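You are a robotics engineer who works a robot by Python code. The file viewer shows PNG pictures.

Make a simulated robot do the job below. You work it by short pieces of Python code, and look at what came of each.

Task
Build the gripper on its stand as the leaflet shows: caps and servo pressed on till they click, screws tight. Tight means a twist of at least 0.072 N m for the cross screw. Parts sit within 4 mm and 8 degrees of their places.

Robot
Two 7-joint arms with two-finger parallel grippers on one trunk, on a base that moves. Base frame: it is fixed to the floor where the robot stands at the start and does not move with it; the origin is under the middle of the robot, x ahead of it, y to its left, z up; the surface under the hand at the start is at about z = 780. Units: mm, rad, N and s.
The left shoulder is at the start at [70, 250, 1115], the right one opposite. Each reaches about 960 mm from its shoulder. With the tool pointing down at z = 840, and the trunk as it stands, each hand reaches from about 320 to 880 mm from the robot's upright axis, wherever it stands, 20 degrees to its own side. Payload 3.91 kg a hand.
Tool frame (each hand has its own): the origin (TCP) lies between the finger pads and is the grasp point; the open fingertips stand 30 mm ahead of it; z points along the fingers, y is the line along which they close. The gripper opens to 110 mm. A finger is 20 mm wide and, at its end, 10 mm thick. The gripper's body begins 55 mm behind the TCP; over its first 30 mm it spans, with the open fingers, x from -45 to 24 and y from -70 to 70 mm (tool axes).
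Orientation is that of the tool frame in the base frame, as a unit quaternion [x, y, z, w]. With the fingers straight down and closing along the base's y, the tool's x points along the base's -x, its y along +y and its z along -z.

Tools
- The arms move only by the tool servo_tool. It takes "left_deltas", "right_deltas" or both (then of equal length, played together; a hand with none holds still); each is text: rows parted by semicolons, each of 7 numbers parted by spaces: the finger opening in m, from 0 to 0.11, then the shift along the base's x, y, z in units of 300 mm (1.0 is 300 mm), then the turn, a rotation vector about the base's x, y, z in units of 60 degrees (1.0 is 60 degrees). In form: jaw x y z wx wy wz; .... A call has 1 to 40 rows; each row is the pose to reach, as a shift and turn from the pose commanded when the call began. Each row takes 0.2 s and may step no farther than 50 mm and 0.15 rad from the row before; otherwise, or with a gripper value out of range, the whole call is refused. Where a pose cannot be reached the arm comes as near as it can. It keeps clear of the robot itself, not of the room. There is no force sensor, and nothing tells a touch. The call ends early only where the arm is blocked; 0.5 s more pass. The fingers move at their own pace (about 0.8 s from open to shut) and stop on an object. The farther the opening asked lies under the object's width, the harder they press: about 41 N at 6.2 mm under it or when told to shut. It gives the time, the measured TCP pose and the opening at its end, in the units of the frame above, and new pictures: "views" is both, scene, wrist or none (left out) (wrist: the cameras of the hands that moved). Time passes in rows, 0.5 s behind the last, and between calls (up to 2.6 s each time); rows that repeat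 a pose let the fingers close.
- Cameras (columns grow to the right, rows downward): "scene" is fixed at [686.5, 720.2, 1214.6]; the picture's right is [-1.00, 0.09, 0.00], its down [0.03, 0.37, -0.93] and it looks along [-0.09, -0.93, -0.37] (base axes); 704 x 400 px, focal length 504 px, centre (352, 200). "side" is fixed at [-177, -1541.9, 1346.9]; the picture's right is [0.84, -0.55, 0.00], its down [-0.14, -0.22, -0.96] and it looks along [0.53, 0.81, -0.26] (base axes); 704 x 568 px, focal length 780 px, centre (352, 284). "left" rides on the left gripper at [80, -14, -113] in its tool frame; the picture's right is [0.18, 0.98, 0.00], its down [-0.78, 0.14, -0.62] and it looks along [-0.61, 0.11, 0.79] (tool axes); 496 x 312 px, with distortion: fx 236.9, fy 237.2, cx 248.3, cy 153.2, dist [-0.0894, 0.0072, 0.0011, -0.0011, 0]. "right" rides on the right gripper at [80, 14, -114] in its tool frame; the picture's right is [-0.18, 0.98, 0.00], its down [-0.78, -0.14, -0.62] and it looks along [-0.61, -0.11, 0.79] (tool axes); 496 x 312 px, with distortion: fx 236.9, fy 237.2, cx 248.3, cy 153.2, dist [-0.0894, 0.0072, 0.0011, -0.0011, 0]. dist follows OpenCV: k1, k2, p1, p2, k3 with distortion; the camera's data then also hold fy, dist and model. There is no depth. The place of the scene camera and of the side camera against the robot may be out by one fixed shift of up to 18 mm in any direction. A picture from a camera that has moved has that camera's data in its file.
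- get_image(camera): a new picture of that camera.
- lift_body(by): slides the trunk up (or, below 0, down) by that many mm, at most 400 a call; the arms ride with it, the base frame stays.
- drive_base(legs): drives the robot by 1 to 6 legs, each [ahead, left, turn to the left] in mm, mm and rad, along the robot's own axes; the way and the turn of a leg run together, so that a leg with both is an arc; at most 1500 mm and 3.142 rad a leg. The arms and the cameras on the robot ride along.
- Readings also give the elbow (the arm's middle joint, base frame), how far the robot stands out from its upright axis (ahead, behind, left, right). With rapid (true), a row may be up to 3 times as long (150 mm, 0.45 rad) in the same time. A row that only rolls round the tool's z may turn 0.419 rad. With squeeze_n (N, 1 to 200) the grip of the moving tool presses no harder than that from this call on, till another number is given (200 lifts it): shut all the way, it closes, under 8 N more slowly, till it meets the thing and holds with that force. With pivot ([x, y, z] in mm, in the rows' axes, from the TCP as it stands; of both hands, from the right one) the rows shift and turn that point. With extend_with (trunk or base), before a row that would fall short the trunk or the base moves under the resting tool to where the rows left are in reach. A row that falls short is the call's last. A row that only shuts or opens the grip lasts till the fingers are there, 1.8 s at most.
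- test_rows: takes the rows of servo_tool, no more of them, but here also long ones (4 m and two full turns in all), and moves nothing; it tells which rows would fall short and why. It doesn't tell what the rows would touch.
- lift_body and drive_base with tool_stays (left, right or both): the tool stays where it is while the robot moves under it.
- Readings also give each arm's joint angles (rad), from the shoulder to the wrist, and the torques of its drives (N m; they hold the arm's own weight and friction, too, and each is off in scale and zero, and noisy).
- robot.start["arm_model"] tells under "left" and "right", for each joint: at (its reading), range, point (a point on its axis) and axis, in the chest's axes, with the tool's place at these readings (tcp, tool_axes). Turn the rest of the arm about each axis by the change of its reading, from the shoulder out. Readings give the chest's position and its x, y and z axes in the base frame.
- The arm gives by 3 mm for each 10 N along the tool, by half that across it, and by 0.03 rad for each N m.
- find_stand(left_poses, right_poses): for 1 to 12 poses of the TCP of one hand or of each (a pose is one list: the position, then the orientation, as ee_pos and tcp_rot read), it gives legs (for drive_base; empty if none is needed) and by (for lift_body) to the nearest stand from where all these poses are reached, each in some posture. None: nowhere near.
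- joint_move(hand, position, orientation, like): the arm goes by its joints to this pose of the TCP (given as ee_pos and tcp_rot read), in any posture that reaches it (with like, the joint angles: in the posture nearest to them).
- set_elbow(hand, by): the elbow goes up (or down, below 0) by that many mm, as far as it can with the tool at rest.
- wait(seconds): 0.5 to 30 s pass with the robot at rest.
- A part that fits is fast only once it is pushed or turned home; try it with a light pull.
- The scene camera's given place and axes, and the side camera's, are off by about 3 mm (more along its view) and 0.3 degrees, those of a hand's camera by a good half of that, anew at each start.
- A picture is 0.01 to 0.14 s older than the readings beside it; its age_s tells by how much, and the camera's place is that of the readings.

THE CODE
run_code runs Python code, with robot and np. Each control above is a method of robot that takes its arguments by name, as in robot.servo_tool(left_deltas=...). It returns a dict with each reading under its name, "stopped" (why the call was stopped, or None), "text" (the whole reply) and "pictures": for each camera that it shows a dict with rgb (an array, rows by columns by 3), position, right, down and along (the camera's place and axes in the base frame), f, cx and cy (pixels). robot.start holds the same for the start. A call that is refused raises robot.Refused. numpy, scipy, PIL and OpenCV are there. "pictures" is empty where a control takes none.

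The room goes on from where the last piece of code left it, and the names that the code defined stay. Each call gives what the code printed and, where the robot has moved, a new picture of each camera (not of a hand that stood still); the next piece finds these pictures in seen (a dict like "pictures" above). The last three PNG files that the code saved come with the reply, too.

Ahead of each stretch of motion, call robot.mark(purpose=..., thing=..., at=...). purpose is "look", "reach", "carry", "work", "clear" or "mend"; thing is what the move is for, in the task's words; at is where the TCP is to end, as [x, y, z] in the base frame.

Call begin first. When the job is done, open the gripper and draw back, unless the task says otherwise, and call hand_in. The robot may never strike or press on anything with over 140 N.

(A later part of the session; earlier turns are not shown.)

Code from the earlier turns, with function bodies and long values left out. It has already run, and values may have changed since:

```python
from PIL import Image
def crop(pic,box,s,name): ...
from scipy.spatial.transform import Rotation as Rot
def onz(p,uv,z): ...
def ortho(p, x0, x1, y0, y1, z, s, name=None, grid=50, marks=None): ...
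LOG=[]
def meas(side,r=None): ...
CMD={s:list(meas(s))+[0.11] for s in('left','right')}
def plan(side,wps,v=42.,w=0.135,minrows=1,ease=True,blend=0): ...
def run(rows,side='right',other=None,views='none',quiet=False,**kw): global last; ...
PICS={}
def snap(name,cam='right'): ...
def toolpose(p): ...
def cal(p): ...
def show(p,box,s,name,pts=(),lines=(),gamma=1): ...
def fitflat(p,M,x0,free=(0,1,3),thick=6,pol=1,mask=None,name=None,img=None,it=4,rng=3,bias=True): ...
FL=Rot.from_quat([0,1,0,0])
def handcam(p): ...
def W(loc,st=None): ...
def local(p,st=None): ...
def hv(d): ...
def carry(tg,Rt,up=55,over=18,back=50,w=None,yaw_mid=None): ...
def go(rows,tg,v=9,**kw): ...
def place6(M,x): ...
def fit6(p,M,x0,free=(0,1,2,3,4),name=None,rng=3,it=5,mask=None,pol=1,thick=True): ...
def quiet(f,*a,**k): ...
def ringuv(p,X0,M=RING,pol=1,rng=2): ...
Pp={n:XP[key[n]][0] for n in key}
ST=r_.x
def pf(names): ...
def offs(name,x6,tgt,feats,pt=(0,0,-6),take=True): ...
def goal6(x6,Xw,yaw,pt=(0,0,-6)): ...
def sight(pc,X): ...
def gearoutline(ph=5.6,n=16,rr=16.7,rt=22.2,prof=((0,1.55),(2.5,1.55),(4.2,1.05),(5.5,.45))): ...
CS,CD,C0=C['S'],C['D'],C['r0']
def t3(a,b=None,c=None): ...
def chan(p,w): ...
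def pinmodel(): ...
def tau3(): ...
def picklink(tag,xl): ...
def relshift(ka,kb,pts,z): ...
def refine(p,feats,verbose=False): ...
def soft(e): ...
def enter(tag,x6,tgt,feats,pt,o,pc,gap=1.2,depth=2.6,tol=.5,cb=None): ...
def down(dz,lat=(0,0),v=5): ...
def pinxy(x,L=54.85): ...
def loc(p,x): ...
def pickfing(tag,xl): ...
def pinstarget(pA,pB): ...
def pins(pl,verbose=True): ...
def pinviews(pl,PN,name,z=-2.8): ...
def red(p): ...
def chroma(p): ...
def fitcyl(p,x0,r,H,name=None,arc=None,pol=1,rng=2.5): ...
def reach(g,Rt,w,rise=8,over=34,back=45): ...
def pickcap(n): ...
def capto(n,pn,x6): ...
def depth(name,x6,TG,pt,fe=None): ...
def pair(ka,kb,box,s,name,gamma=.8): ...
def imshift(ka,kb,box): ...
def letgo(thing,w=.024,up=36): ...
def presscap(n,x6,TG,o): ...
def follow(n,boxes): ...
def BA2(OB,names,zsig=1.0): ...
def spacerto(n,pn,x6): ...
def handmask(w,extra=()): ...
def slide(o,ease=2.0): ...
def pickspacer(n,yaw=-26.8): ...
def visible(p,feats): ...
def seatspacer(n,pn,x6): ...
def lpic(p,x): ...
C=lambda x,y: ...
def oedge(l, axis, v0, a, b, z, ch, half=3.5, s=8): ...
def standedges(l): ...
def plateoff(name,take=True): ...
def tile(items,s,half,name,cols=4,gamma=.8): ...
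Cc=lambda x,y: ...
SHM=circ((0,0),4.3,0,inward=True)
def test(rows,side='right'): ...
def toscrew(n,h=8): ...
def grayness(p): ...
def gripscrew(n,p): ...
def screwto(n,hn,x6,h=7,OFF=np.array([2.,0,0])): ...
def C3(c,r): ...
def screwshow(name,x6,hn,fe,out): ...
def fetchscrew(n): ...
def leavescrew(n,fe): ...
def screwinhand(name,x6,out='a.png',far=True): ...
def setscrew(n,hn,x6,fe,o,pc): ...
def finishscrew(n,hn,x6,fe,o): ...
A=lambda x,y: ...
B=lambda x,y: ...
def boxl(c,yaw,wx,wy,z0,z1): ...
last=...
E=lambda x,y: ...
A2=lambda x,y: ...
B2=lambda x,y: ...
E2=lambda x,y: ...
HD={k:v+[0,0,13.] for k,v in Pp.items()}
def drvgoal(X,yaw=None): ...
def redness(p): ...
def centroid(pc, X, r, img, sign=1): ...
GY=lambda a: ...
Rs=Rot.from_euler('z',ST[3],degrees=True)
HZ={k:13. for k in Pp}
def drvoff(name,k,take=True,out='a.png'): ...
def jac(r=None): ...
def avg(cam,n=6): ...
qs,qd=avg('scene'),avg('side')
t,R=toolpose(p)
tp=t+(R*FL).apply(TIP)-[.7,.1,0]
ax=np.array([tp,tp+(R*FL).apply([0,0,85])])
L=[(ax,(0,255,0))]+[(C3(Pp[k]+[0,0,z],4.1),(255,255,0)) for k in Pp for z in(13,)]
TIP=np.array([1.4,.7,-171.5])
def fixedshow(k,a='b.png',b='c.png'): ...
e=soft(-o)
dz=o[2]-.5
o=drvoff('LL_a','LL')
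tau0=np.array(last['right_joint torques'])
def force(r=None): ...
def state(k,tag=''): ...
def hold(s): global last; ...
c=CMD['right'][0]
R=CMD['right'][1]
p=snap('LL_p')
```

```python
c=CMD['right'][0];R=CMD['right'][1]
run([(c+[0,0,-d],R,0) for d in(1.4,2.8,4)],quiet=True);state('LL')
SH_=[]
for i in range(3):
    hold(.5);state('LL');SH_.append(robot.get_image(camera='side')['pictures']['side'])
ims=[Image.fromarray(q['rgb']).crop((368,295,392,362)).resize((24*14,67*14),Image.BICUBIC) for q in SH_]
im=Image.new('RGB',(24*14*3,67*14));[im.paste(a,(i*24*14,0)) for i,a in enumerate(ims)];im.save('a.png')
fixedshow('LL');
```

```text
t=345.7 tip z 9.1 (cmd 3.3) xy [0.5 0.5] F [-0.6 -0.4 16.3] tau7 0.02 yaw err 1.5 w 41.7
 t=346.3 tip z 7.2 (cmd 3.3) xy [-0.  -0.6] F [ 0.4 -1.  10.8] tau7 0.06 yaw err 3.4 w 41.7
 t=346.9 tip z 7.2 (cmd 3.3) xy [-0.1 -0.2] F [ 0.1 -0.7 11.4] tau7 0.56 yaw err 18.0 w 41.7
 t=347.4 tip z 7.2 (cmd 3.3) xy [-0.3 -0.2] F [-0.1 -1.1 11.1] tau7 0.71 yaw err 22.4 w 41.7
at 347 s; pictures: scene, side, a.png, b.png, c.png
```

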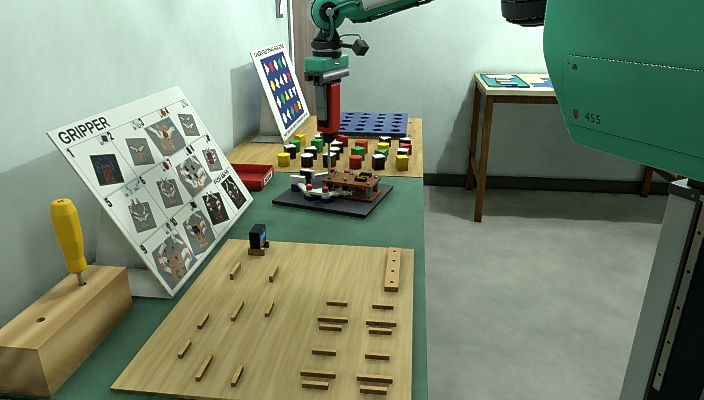

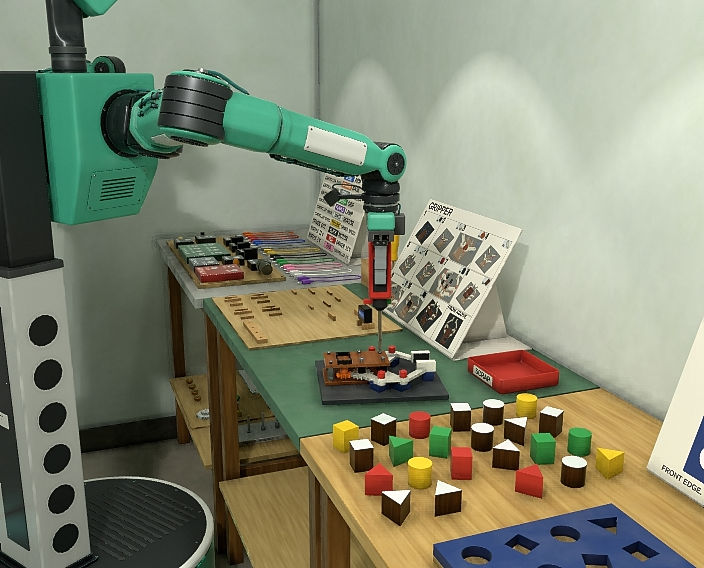

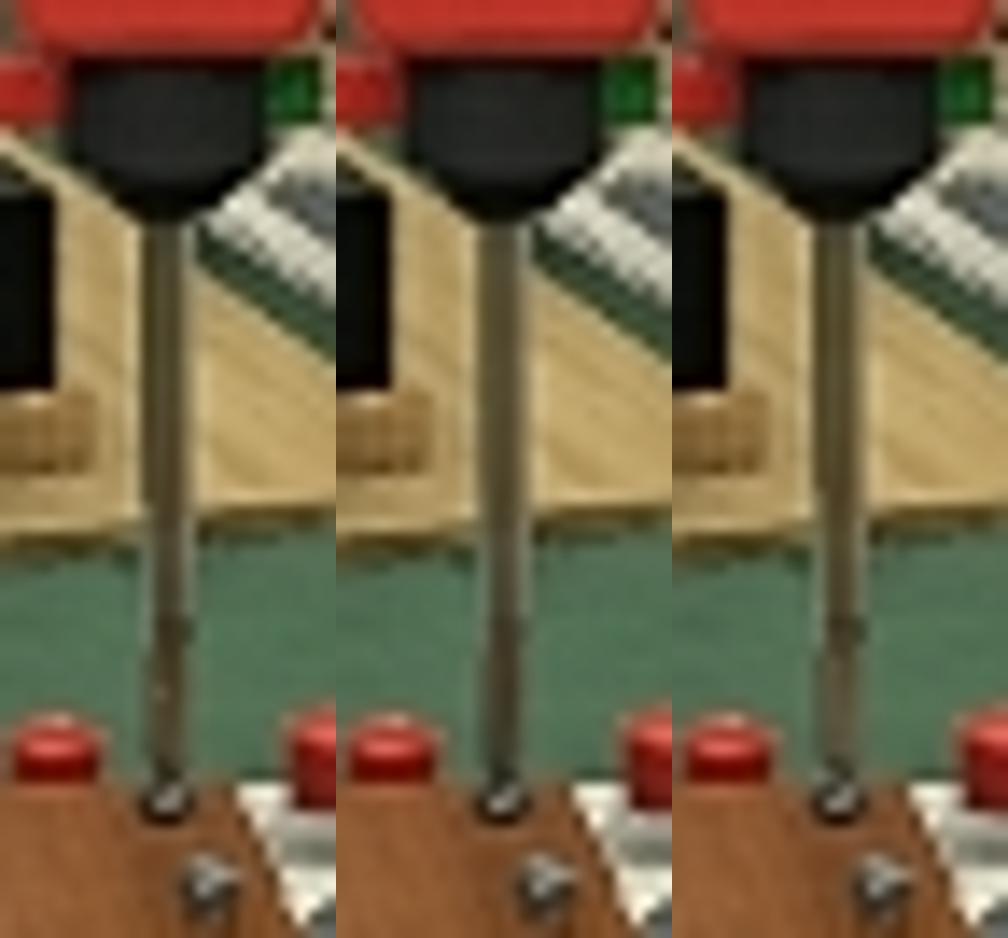

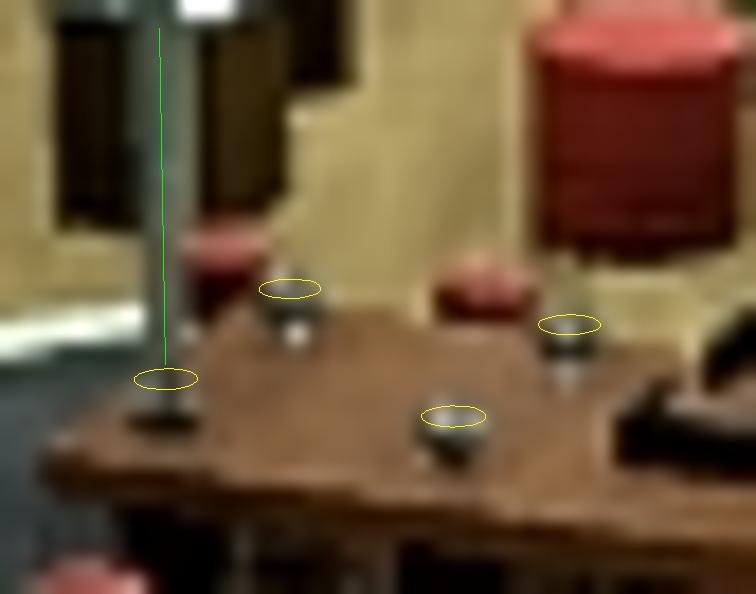

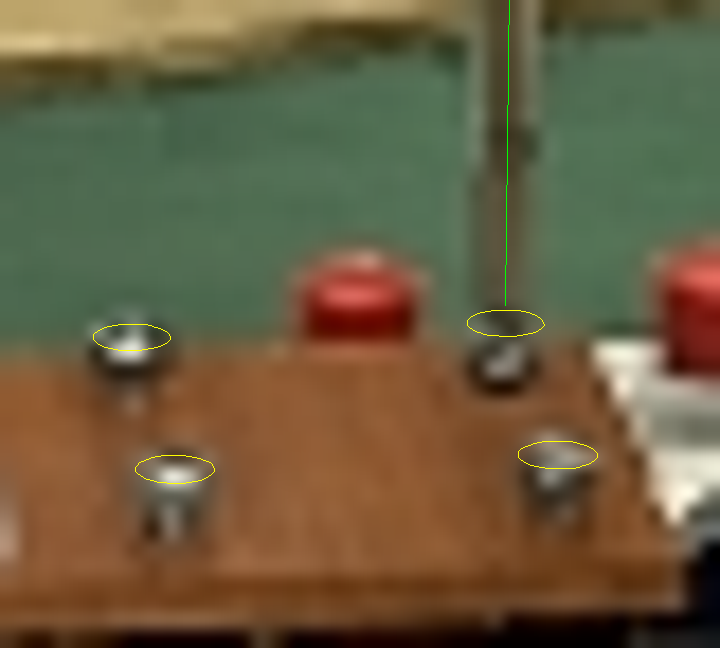

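```python
last=robot.get_image(camera='right') if False else last
def drvhop(k0,k1,h=2.5):
    c=CMD['right'][0];R=CMD['right'][1]
    tg,Rt=drvgoal(HD[k1]+[0,0,h]);tg=tg+DOFF
    robot.mark(purpose='carry',thing='power screwdriver',at=tg.tolist())
    top=tg[2]+11;a=c.copy();a[2]=top;b=tg.copy();b[2]=top
    rows=[(c+[0,0,6],R,0),(c+[0,0,14],R,0)];sv=list(CMD['right']);CMD['right']=list(rows[-1])
    r2=plan('right',[(a,R,0),(b,Rt,0)],v=22,blend=.4,ease=False);CMD['right']=sv
    go(rows+r2,tg,v=5.5)
DOFF=CMD['right'][0]-drvgoal(HD['LL'])[0];DOFF[2]=.3;print(DOFF)
r_=robot.get_image(camera='right');print(r_['text'][:700])
drvhop('LL','GR');HZ['LL']=9.3
tau0=np.array(last['right_joint torques']);o=drvoff('GR_a','GR');fixedshow('GR');
```

```text
[0.6  0.23 0.3 ]
taken
t=349.4 right at [ 581.8 -408.2 1016.1] err [0.54 2.35 1.8 ] rot err(mrad) [-0.1  6.3  1.5] w 41.7 q [ 1.34  2.32 -1.63  1.99 -1.52  1.3  -2.52] tau [-7.64  4.86  9.97 -0.73 -0.08  0.02 -0.01]
GR_a shifts [[5.52, 3.22], [1.75, -3.08]] tip-head [-3.32  1.94  3.93] local [-3.84  0.22  3.93] cmd-act [-0.54 -1.72 -1.14] tilt mrad [0.34 4.8 ]
at 349 s; pictures: scene, right, side, a.png, b.png, c.png
```

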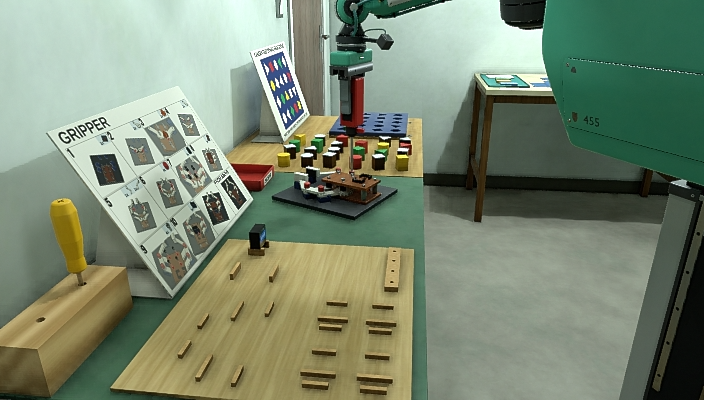

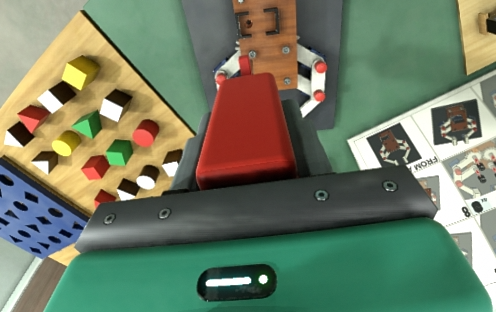

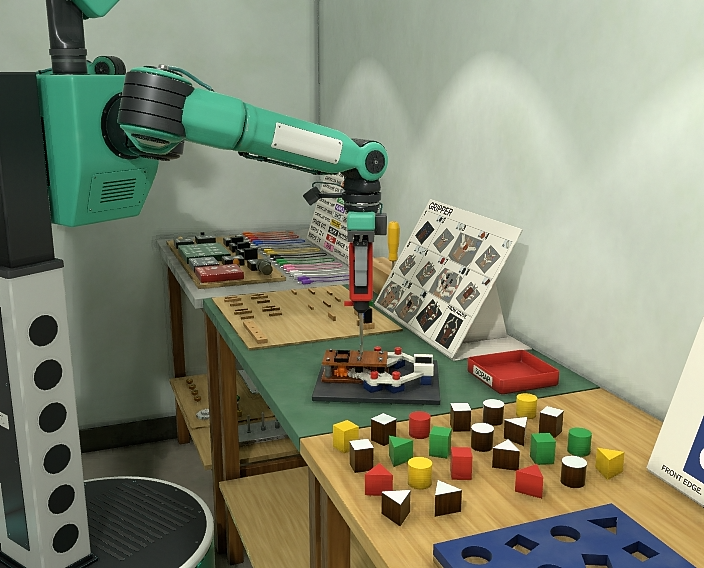

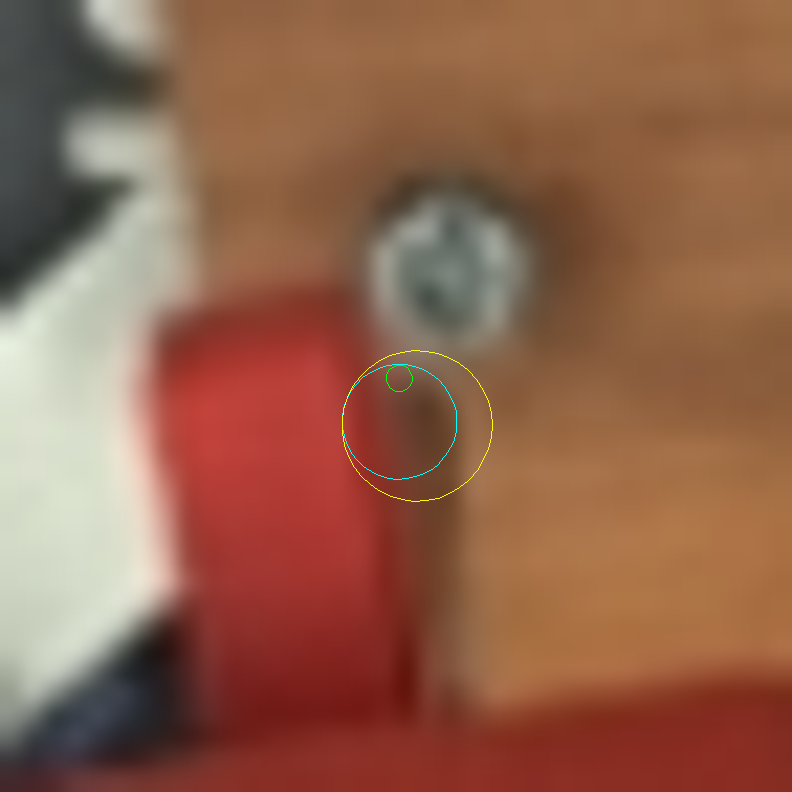

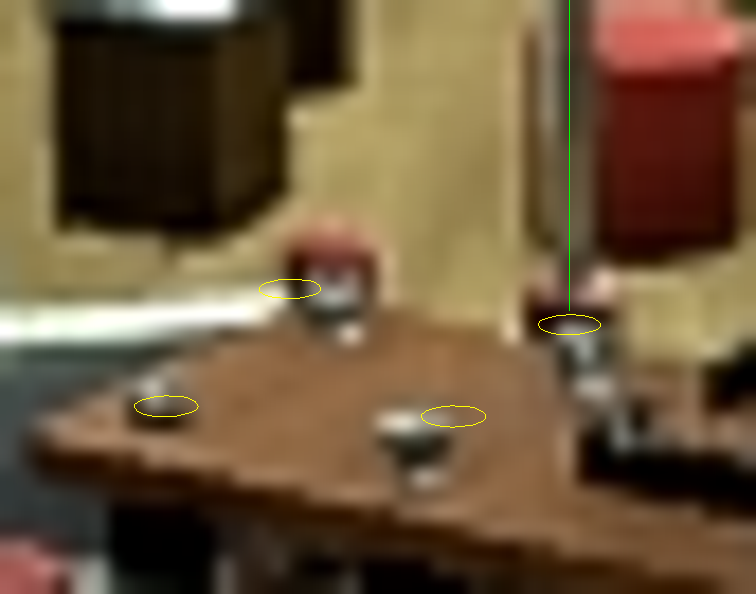

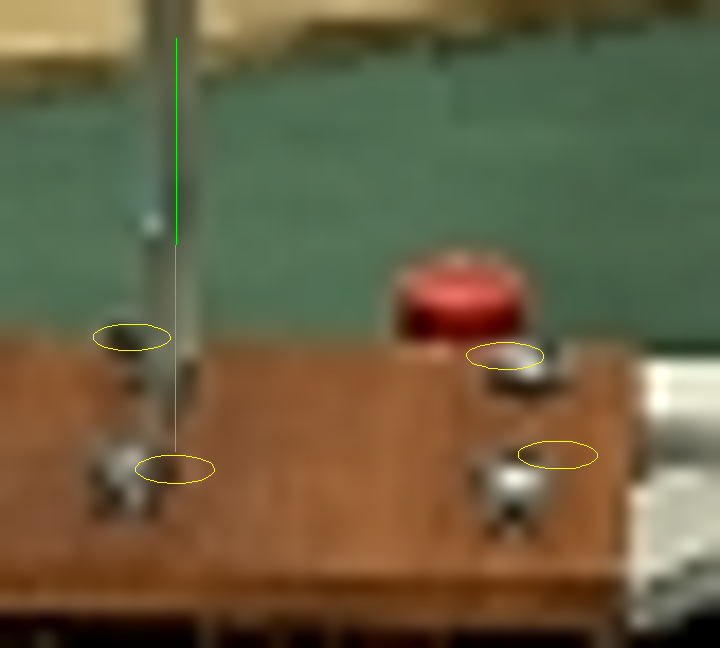

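```python
p=PICS['GR_a'];pc=cal(p);crop(p,(200,0,345,130),8,'a.png')
ST0=np.array(ST,float).copy();Pp0={k:v.copy() for k,v in Pp.items()};PLOC={k:Rs.inv().apply(v-ST0[:3]) for k,v in Pp0.items()}
g0={'GR':(253,54),'GL':(286,50.5),'LL':(287,80.5)}
X={k:centroid(pc,onz(pc,uv,ST0[2]+HZ[k]-1.2),7.5,GY) for k,uv in g0.items()}
def rigid(A,B):
    A=np.array(A)[:,:2];B=np.array(B)[:,:2];a=A-A.mean(0);b=B-B.mean(0);th=np.arctan2((a[:,0]*b[:,1]-a[:,1]*b[:,0]).sum(),(a*b).sum())
    Rm=np.array([[np.cos(th),-np.sin(th)],[np.sin(th),np.cos(th)]]);t=B.mean(0)-Rm@A.mean(0);return t,np.degrees(th),(A@Rm.T+t-B)
t_,th,res=rigid([PLOC[k] for k in X],[X[k] for k in X]);print(t_,th,res,ST0)
st=np.array([*t_,ST0[2],th])
ortho(local(pc,st),-85,90,-110,110,6,5,'b.png',grid=20,marks=[v for v in PLOC.values()]+[(-32.5,-20,0)])
ps=robot.get_image(camera='scene')['pictures']['scene'];pd_=robot.get_image(camera='side')['pictures']['side']
i1=Image.fromarray(ps['rgb']).crop((265,150,405,225)).resize((1260,675),Image.BICUBIC);i2=Image.fromarray(pd_['rgb']).crop((305,335,445,410)).resize((1260,675),Image.BICUBIC)
im=Image.new('RGB',(1260,1350));im.paste(i1,(0,0));im.paste(i2,(0,675));im.save('c.png')
```

```text
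[ 593.71 -388.31] -37.36452370841915 [[ 0.13  0.11]
 [-0.03 -0.14]
 [-0.09  0.03]] [ 591.25 -393.3   827.05  -27.01]
at 349 s; pictures: a.png, b.png, c.png
```

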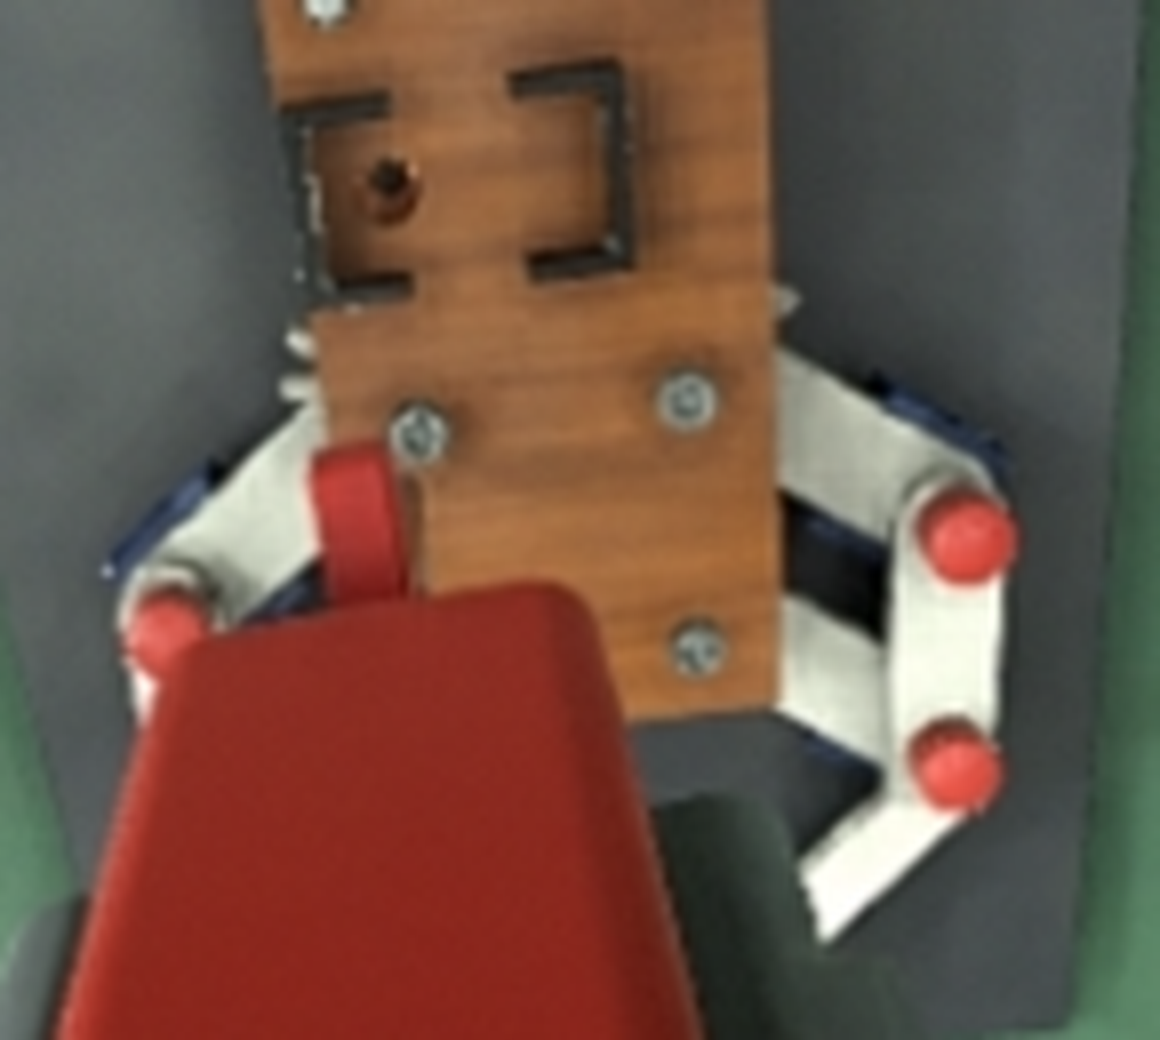

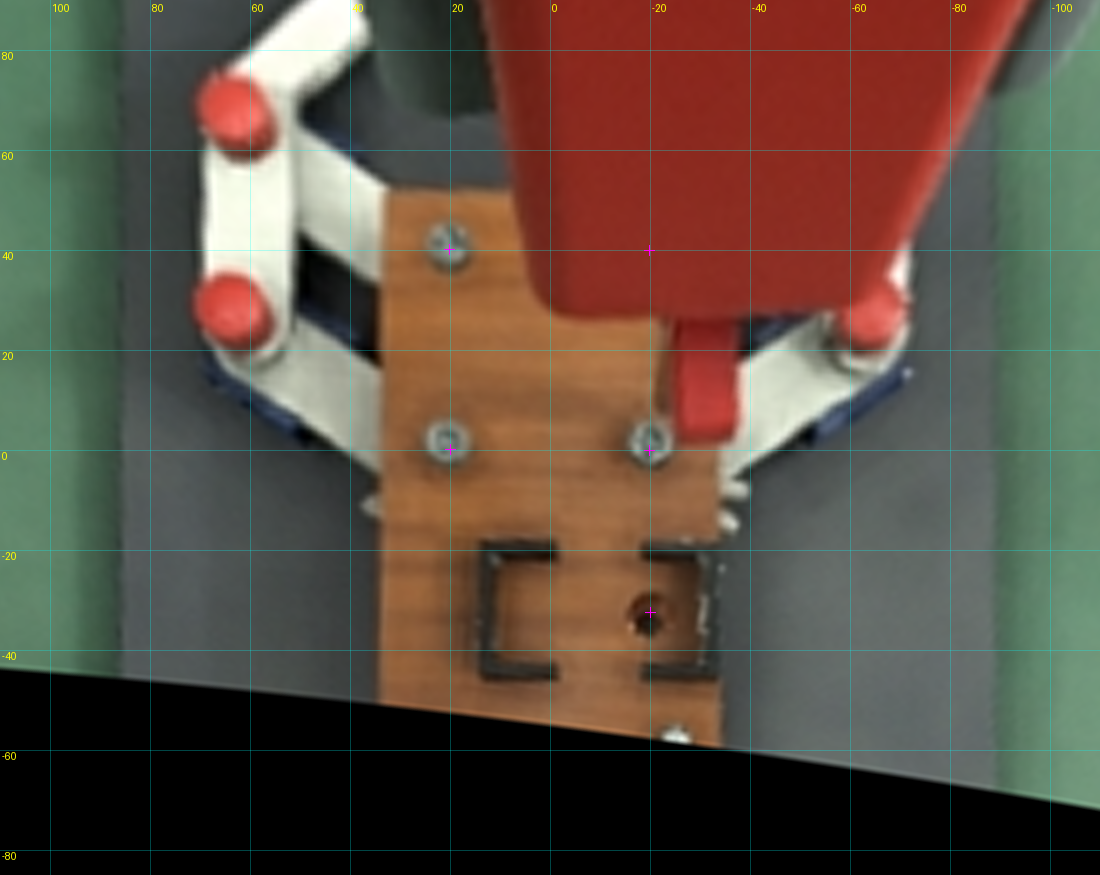

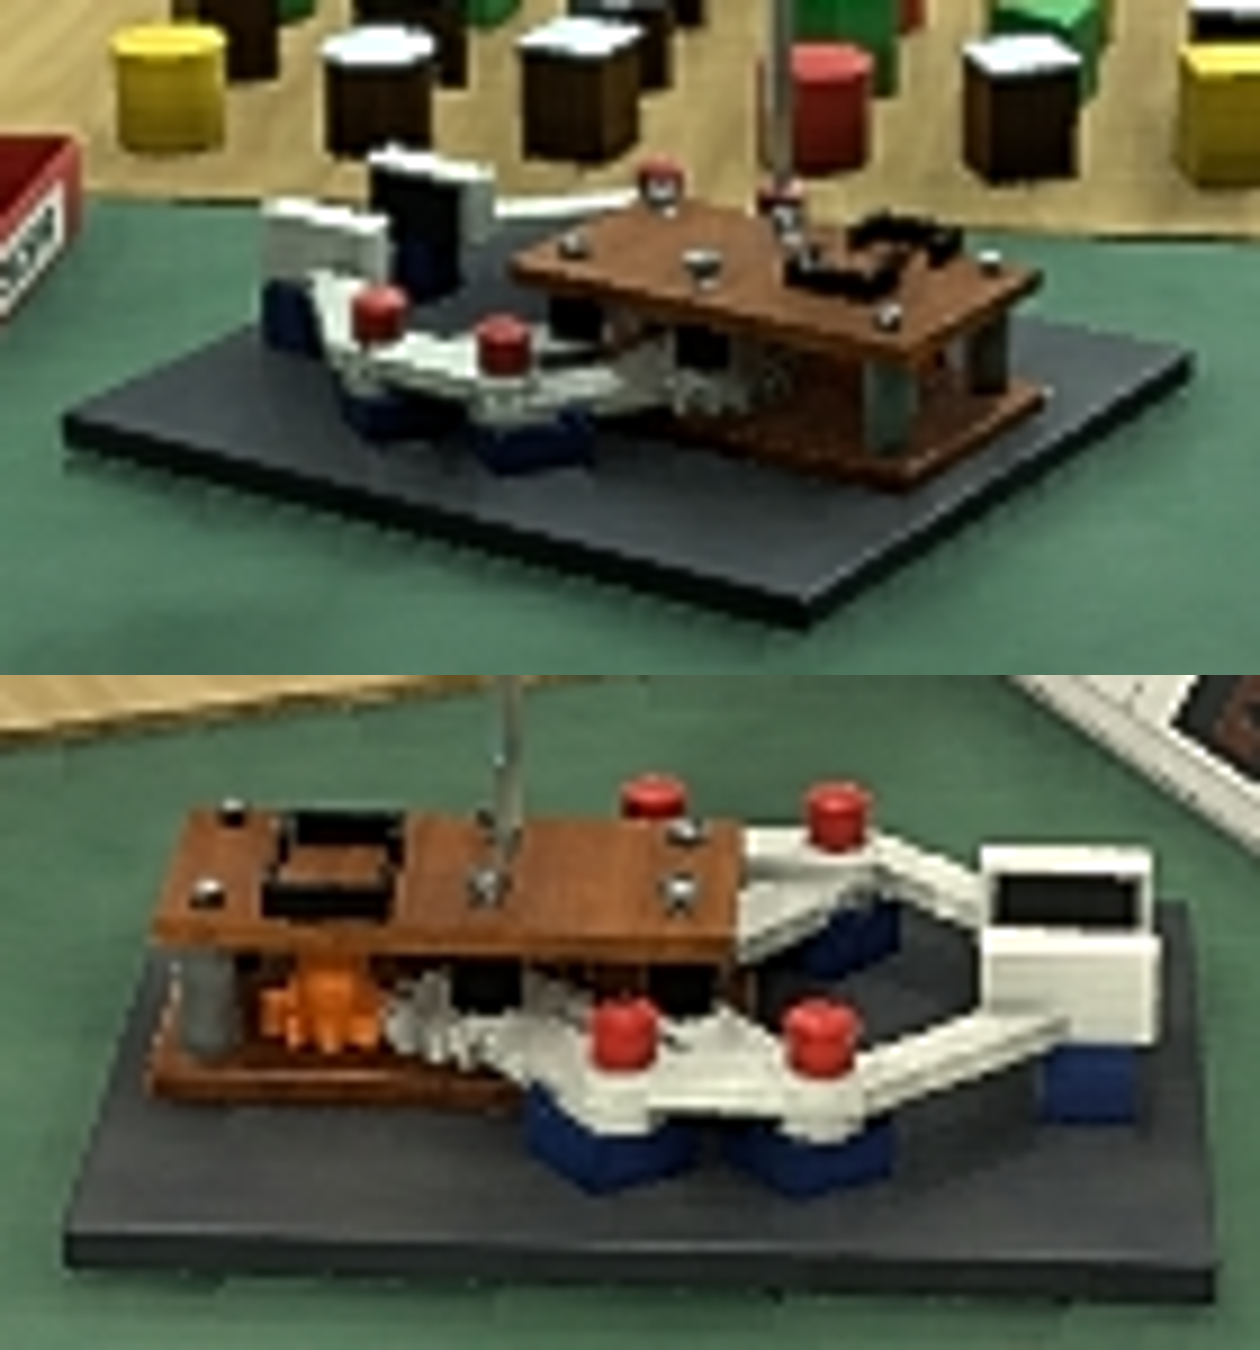

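```python
def setstand(st):
    global ST,Pp,HD,Rs
    ST=np.array(st,float);Rs=Rot.from_euler('z',ST[3],degrees=True)
    Pp={k:W(v) for k,v in PLOC.items()};HD={k:v+[0,0,13.] for k,v in Pp.items()}
setstand(st)
o=drvoff('GR_a','GR',False)
robot.mark(purpose='carry',thing='power screwdriver',at=(CMD['right'][0]-o).tolist())
c=CMD['right'][0];R=CMD['right'][1];e=soft(-o);dz=o[2]-1.2
run([(c+[e[0]*g_,e[1]*g_,-dz*f],R,0) for g_,f in((.6,.2),(1,.6),(1,1))])
o=drvoff('GR_b','GR');tau0=np.array(last['right_joint torques']);fixedshow('GR');
```

```text
GR_a shifts [[0.03, 0.14], [0.08, -0.02]] tip-head [ 0.83 -4.95  3.93] local [ 3.66 -3.43  3.93] cmd-act [-0.54 -1.72 -1.14] tilt mrad [0.34 4.8 ]
t=350.2 right at [ 580.4 -404.2 1011.1] err [-0.1   1.79 -0.47] rot err(mrad) [-0.1  6.3  1.5] w 41.7 q [ 1.34  2.32 -1.64  2.   -1.52  1.29 -2.51] tau [-6.77  5.42  9.13 -0.75 -0.1  -0.12 -0.03]
GR_b shifts [[-0.85, 0.07]] tip-head [ 0.21 -1.12  0.07] local [ 0.85 -0.76  0.07] cmd-act [ 0.17 -1.01 -0.01] tilt mrad [0.29 5.07]
at 350 s; pictures: scene, right, side, a.png, b.png, c.png
```

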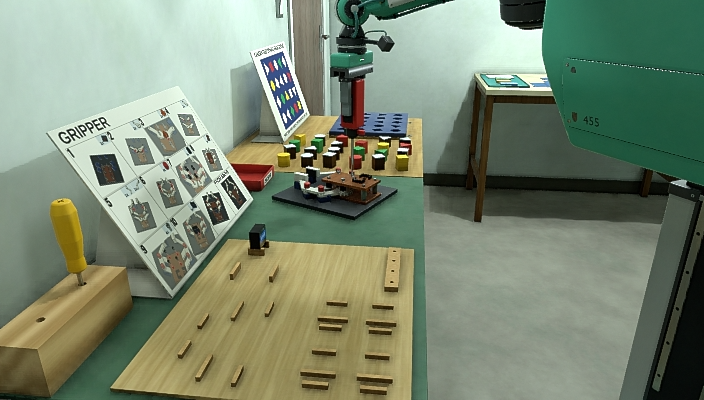

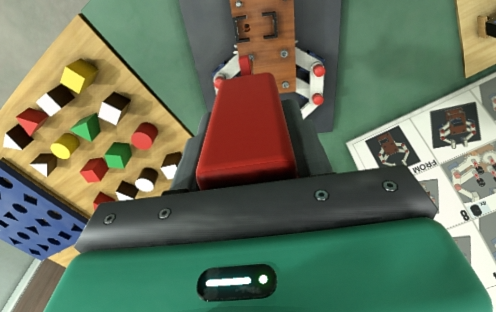

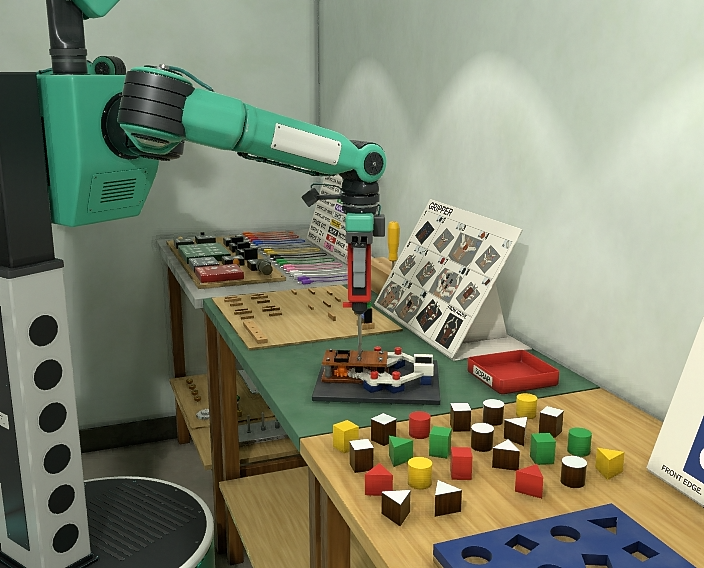

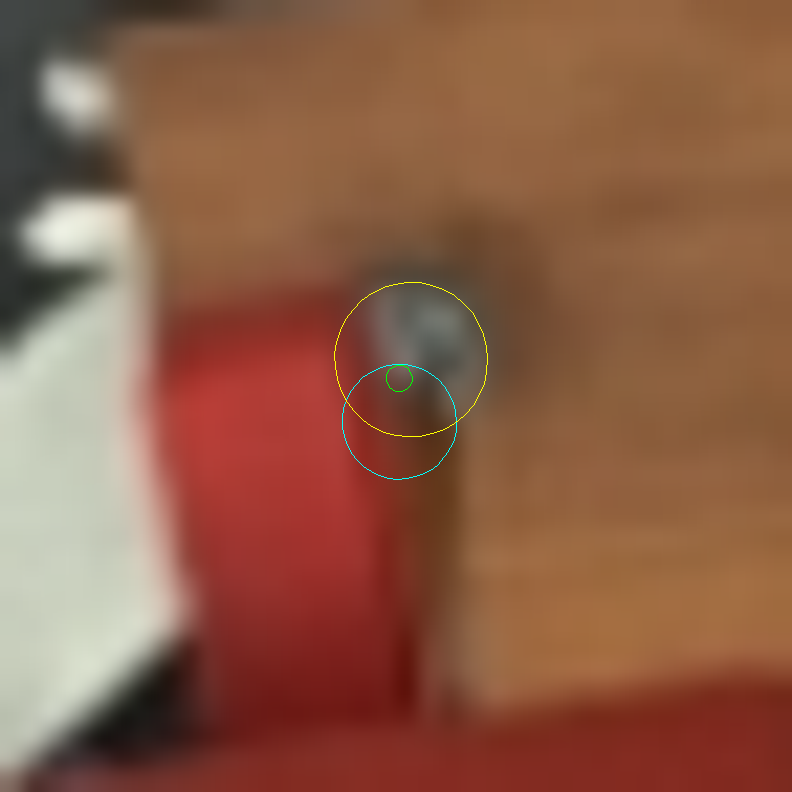

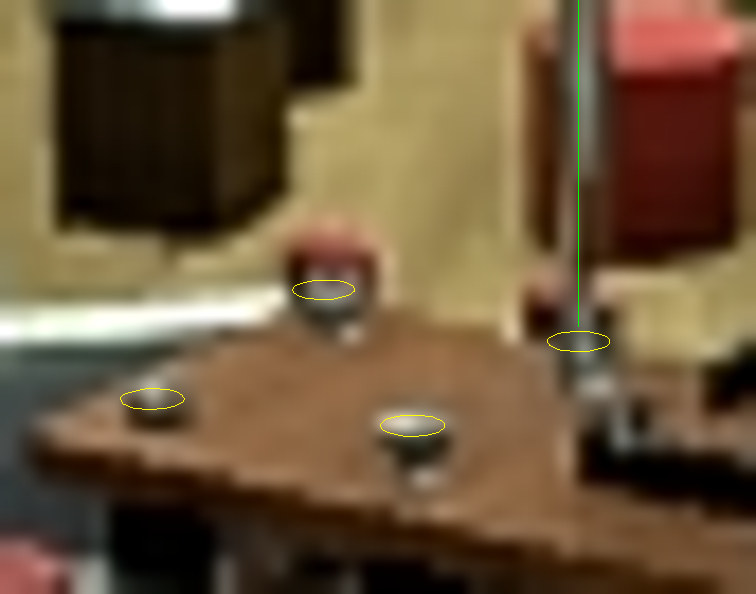

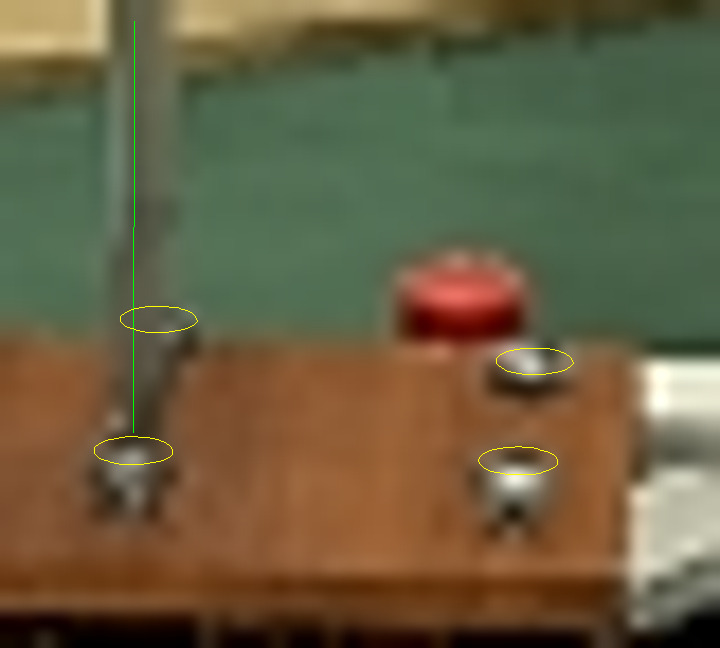

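```python
def yawerr():
    t,R=meas('right');return (R*CMD['right'][1].inv()).as_rotvec()[2]*1000
def tighten(k,o,z0=5.0,step=.4):
    c=CMD['right'][0].copy();R=CMD['right'][1];e=soft(-o);c[:2]+=e[:2];y0=yawerr()
    zc=c[2]+TIP[2]-Pp[k][2]
    at=lambda z:(np.array([c[0],c[1],Pp[k][2]+z-TIP[2]]),R,0)
    robot.mark(purpose='work',thing='screw',at=at(7.2)[0].tolist())
    zs=[zc-.8,zc-2.2]+list(np.linspace(zc-3.7,z0,6))
    run([at(z) for z in zs],quiet=True);tip=state(k);z=z0;ok=False
    for i in range(12):
        t7=last['right_joint torques'][6];dy=yawerr()-y0
        if t7>.2 or (t7>.12 and dy>2.5): ok=True;break
        if z<1.5:break
        z-=step;run([at(z)],quiet=True);tip=state(k)
    run([at(max(tip[2],7.)+.3)],quiet=True);state(k,'eased')
    return ok
ok=tighten('GR',o);print(ok)
p=snap('GR_p');fixedshow('GR');
```

```text
t=352.0 tip z 11.8 (cmd 5.0) xy [-0.8 -0.2] F [-0.8 -0.6 16.9] tau7 0.02 yaw err 1.5 w 41.7
 t=352.3 tip z 11.4 (cmd 4.6) xy [-0.7 -0.8] F [-0.7 -0.7 14.5] tau7 -0.05 yaw err 1.5 w 41.7
 t=352.6 tip z 11.2 (cmd 4.2) xy [-1.1  0. ] F [-0.6 -0.5 12.8] tau7 -0.01 yaw err 1.5 w 41.7
 t=353.0 tip z 10.7 (cmd 3.8) xy [-0.9 -0.6] F [-0.4  0.  12. ] tau7 0.04 yaw err 1.5 w 41.7
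 t=353.3 tip z 8.4 (cmd 3.4) xy [-0.4  0.2] F [-0.4 -0.2 12.8] tau7 -0.04 yaw err 3.4 w 41.7
 t=353.9 tip z 9.6 (cmd 3.0) xy [-0.5 -1.1] F [-0.6  0.  12.8] tau7 -0.05 yaw err 3.4 w 41.7
 t=354.4 tip z 8.1 (cmd 2.6) xy [-0.8 -1.1] F [-0.2 -0.5 13.8] tau7 0.39 yaw err 14.2 w 41.7
eased t=355.4 tip z 8.8 (cmd 8.4) xy [-0.6 -0.7] F [-0.7 -0.2 -2.4] tau7 0.78 yaw err 14.2 w 41.7
True
at 355 s; pictures: scene, right, side, b.png, c.png
```

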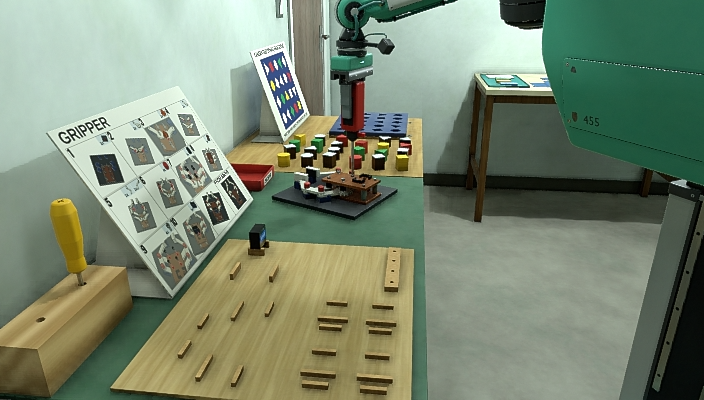

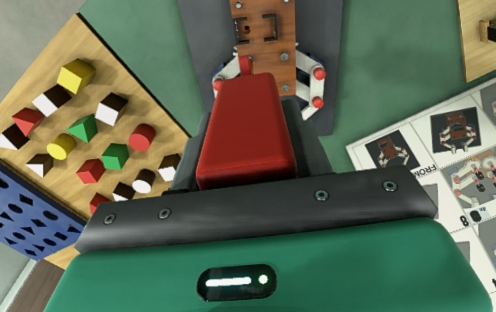

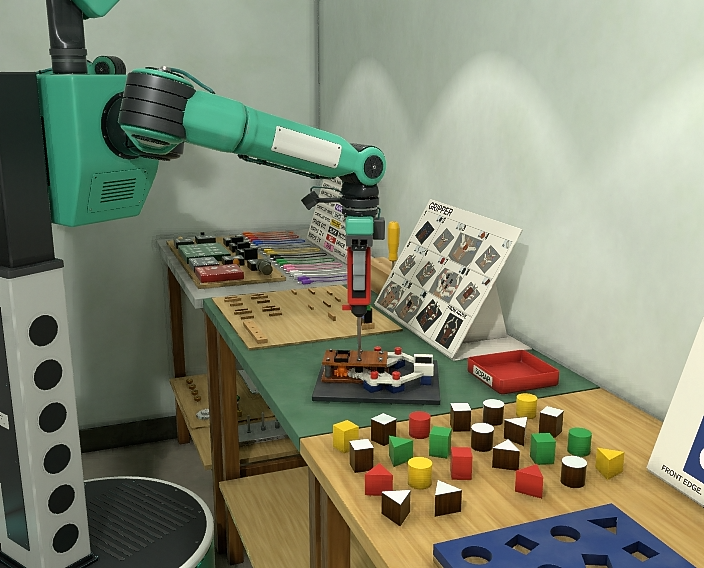

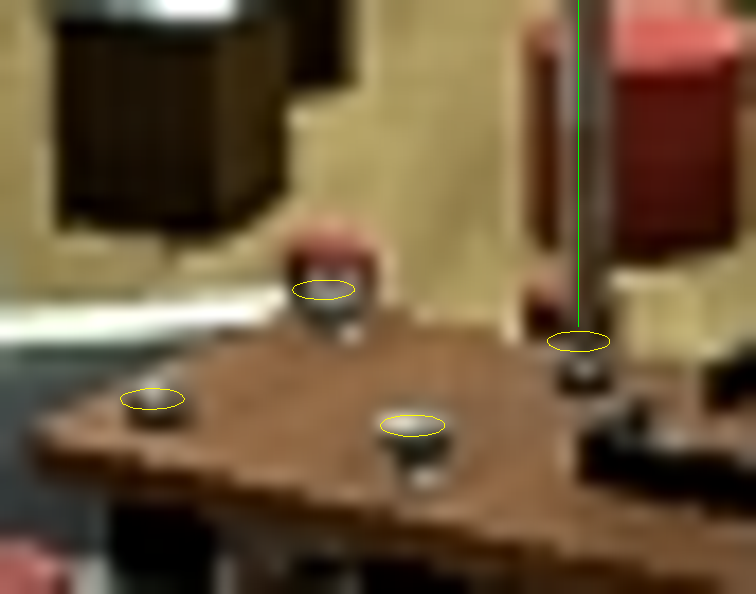

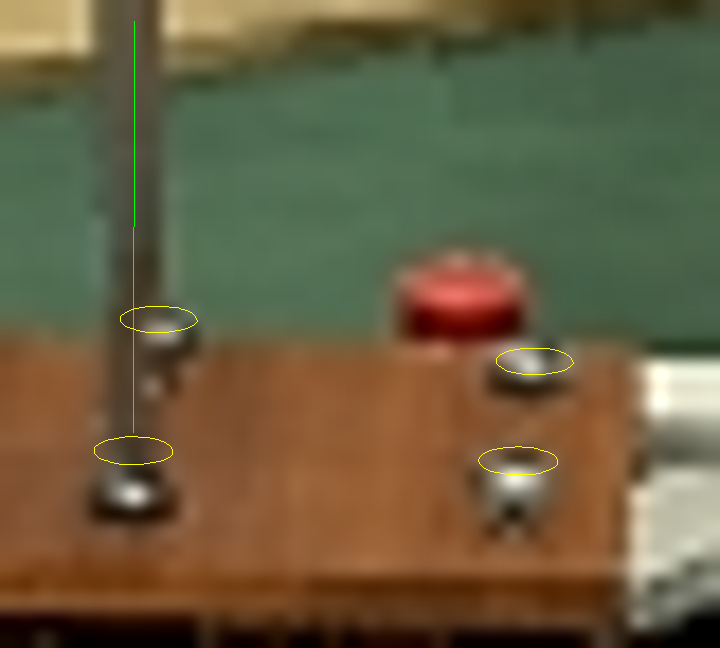

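```python
def unwind(k,a=.018):
    c=CMD['right'][0];R=CMD['right'][1]
    run([(c,Rot.from_rotvec([0,0,a])*R,0)],quiet=True);state(k,'unwound')
unwind('GR')
```

```text
unwound t=355.8 tip z 8.8 (cmd 8.4) xy [-0.5 -1.4] F [-0.8 -0.4 -2.7] tau7 0.63 yaw err 8.8 w 41.7
at 356 s; pictures: scene, side
```

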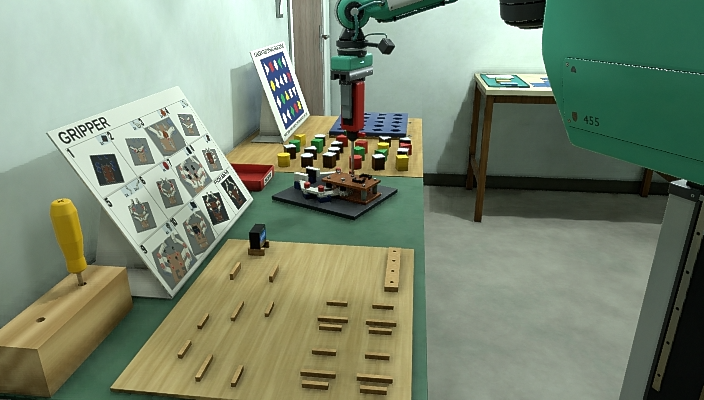

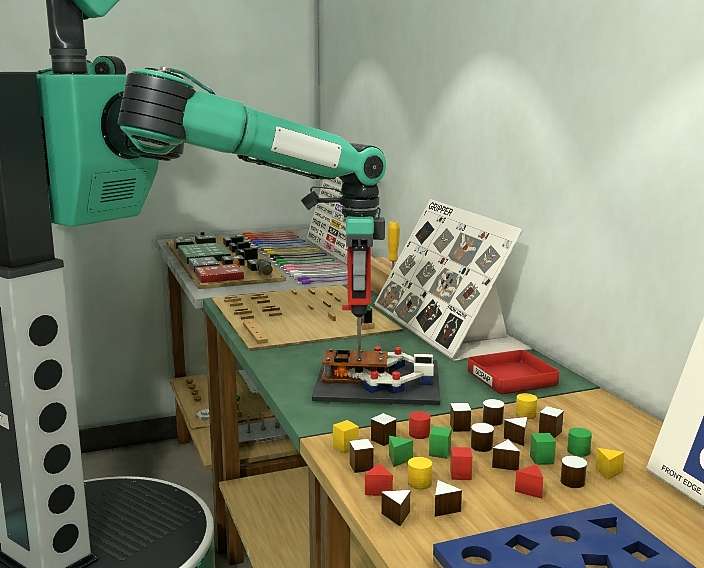

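```python
unwind('GR',.055)
t7=last['right_joint torques'][6]
if t7>.13: unwind('GR',min(.04,(t7-.04)/9))
```

```text
unwound t=356.3 tip z 8.8 (cmd 8.4) xy [-0.6 -0.9] F [-0.9 -0.4 -2.7] tau7 0.36 yaw err -2.5 w 41.7
unwound t=356.7 tip z 7.8 (cmd 8.4) xy [-1.6 -0.2] F [-0.6 -0.3 -1.3] tau7 0.28 yaw err -7.0 w 41.7
at 357 s; pictures: scene, right, side
```

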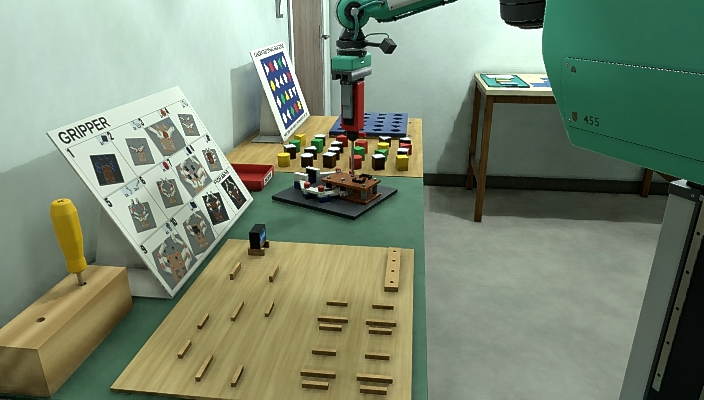

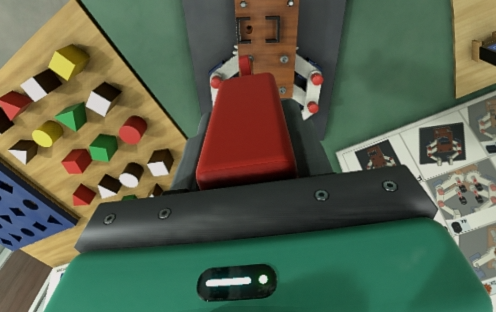

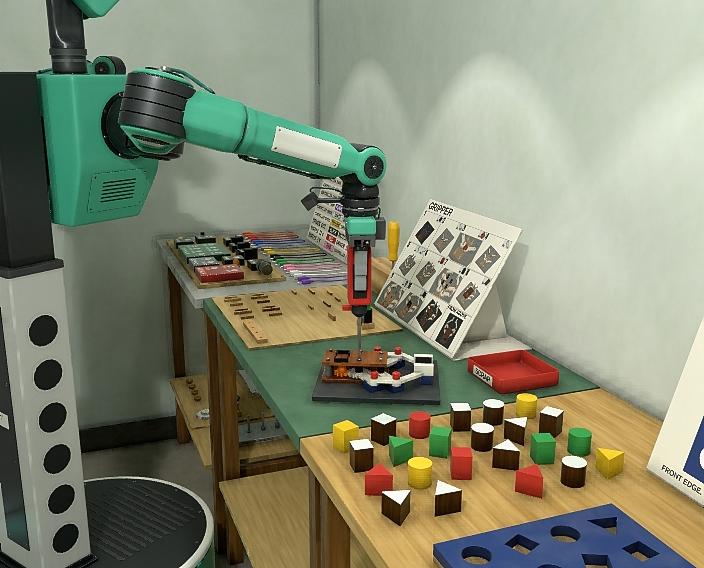

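```python
p=snap('GR_u')
def slidepos(name):
    hp=handcam(PICS[name]);a=np.array(ortho(hp,-36,-20,-10,10,-70,8,grid=0)).astype(float);r=np.clip(((a[...,0]-a[...,1])/(a[...,0]+a[...,1]+20)-.25)/.15,0,1)
    y=10-(np.arange(a.shape[1])+.5)/8;band=r[30:60].mean(0);return (band*y).sum()/band.sum()
def bodyedge(name):
    hp=handcam(PICS[name]);ch=(1,-1,0)
    return [round(oedge(hp,1,s*20+.6,-19,-12,z_,ch,half=6),2) for z_ in(-55,) for s in(1,-1)]
for n_ in('LL_s','LL_a','LL_p','GR_a','GR_b','GR_p','GR_u'):print(n_,round(slidepos(n_),2))
def standpose(name,ks):
    pc=cal(PICS[name]);X={k:centroid(pc,Pp[k]+[0,0,HZ[k]-1.2],7.5,GY) for k in ks}
    A_=[PLOC[k] for k in X];B_=[X[k] for k in X]
    x=quiet(fitflat,pc,SHM,[*W([-32.4,-20.1,6]),0],free=(0,1),thick=0,rng=3);A_.append(np.array([-32.4,-20.1,6]));B_.append(x[:3])
    t_,th,res=rigid(A_,B_);print(name,t_,round(th,2),np.abs(res).max().round(2));return np.array([*t_,ST[2],th])
for n_ in('GR_b','GR_p','GR_u'):standpose(n_,['GL','LL'])
ims=[Image.fromarray(PICS[n_]['rgb']).crop((210,40,300,110)).resize((90*7,70*7),Image.BICUBIC) for n_ in('GR_b','GR_p','GR_u','LL_s')]
im=Image.new('RGB',(1260,980));[im.paste(a,(i%2*630,i//2*490)) for i,a in enumerate(ims)];im.save('a.png')
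for l in LOG[-14:]:print(np.round(l[4],2))
```

```text
LL_s 0.33
LL_a 0.37
LL_p 0.38
GR_a 0.81
GR_b 0.9
GR_p 1.04
GR_u 0.77
GR_b [ 592.85 -388.38] -37.57 0.18
GR_p [ 593.48 -388.69] -37.42 0.31
GR_u [ 592.17 -388.33] -37.42 0.17
[-6.23  3.57  4.45 -0.61  0.06 -0.27  0.02]
[-7.64  4.86  9.97 -0.73 -0.08  0.02 -0.01]
[-6.77  5.42  9.13 -0.75 -0.1  -0.12 -0.03]
[-8.33  2.69  3.68  0.06  0.1  -0.44  0.02]
[-7.71  3.58  4.27 -0.7   0.22 -0.38 -0.05]
[-7.43  3.64  4.89 -0.5   0.13 -0.36 -0.01]
[-7.59  4.31  5.11 -0.43 -0.09 -0.28  0.04]
[-7.62  4.12  4.76 -0.93  0.02 -0.27 -0.04]
[-7.34  4.15  4.9  -0.62 -0.1  -0.35 -0.05]
[-8.3   3.88  4.4  -0.75  0.17 -0.25  0.39]
[-7.52  5.28 10.27 -2.22  0.13 -0.4   0.78]
[-7.37  5.97 10.35 -1.74  0.18 -0.49  0.63]
[-6.89  5.53 10.43 -1.47  0.11 -0.49  0.36]
[-6.29  5.84  9.74 -0.78  0.02 -0.37  0.28]
at 357 s; pictures: a.png
```

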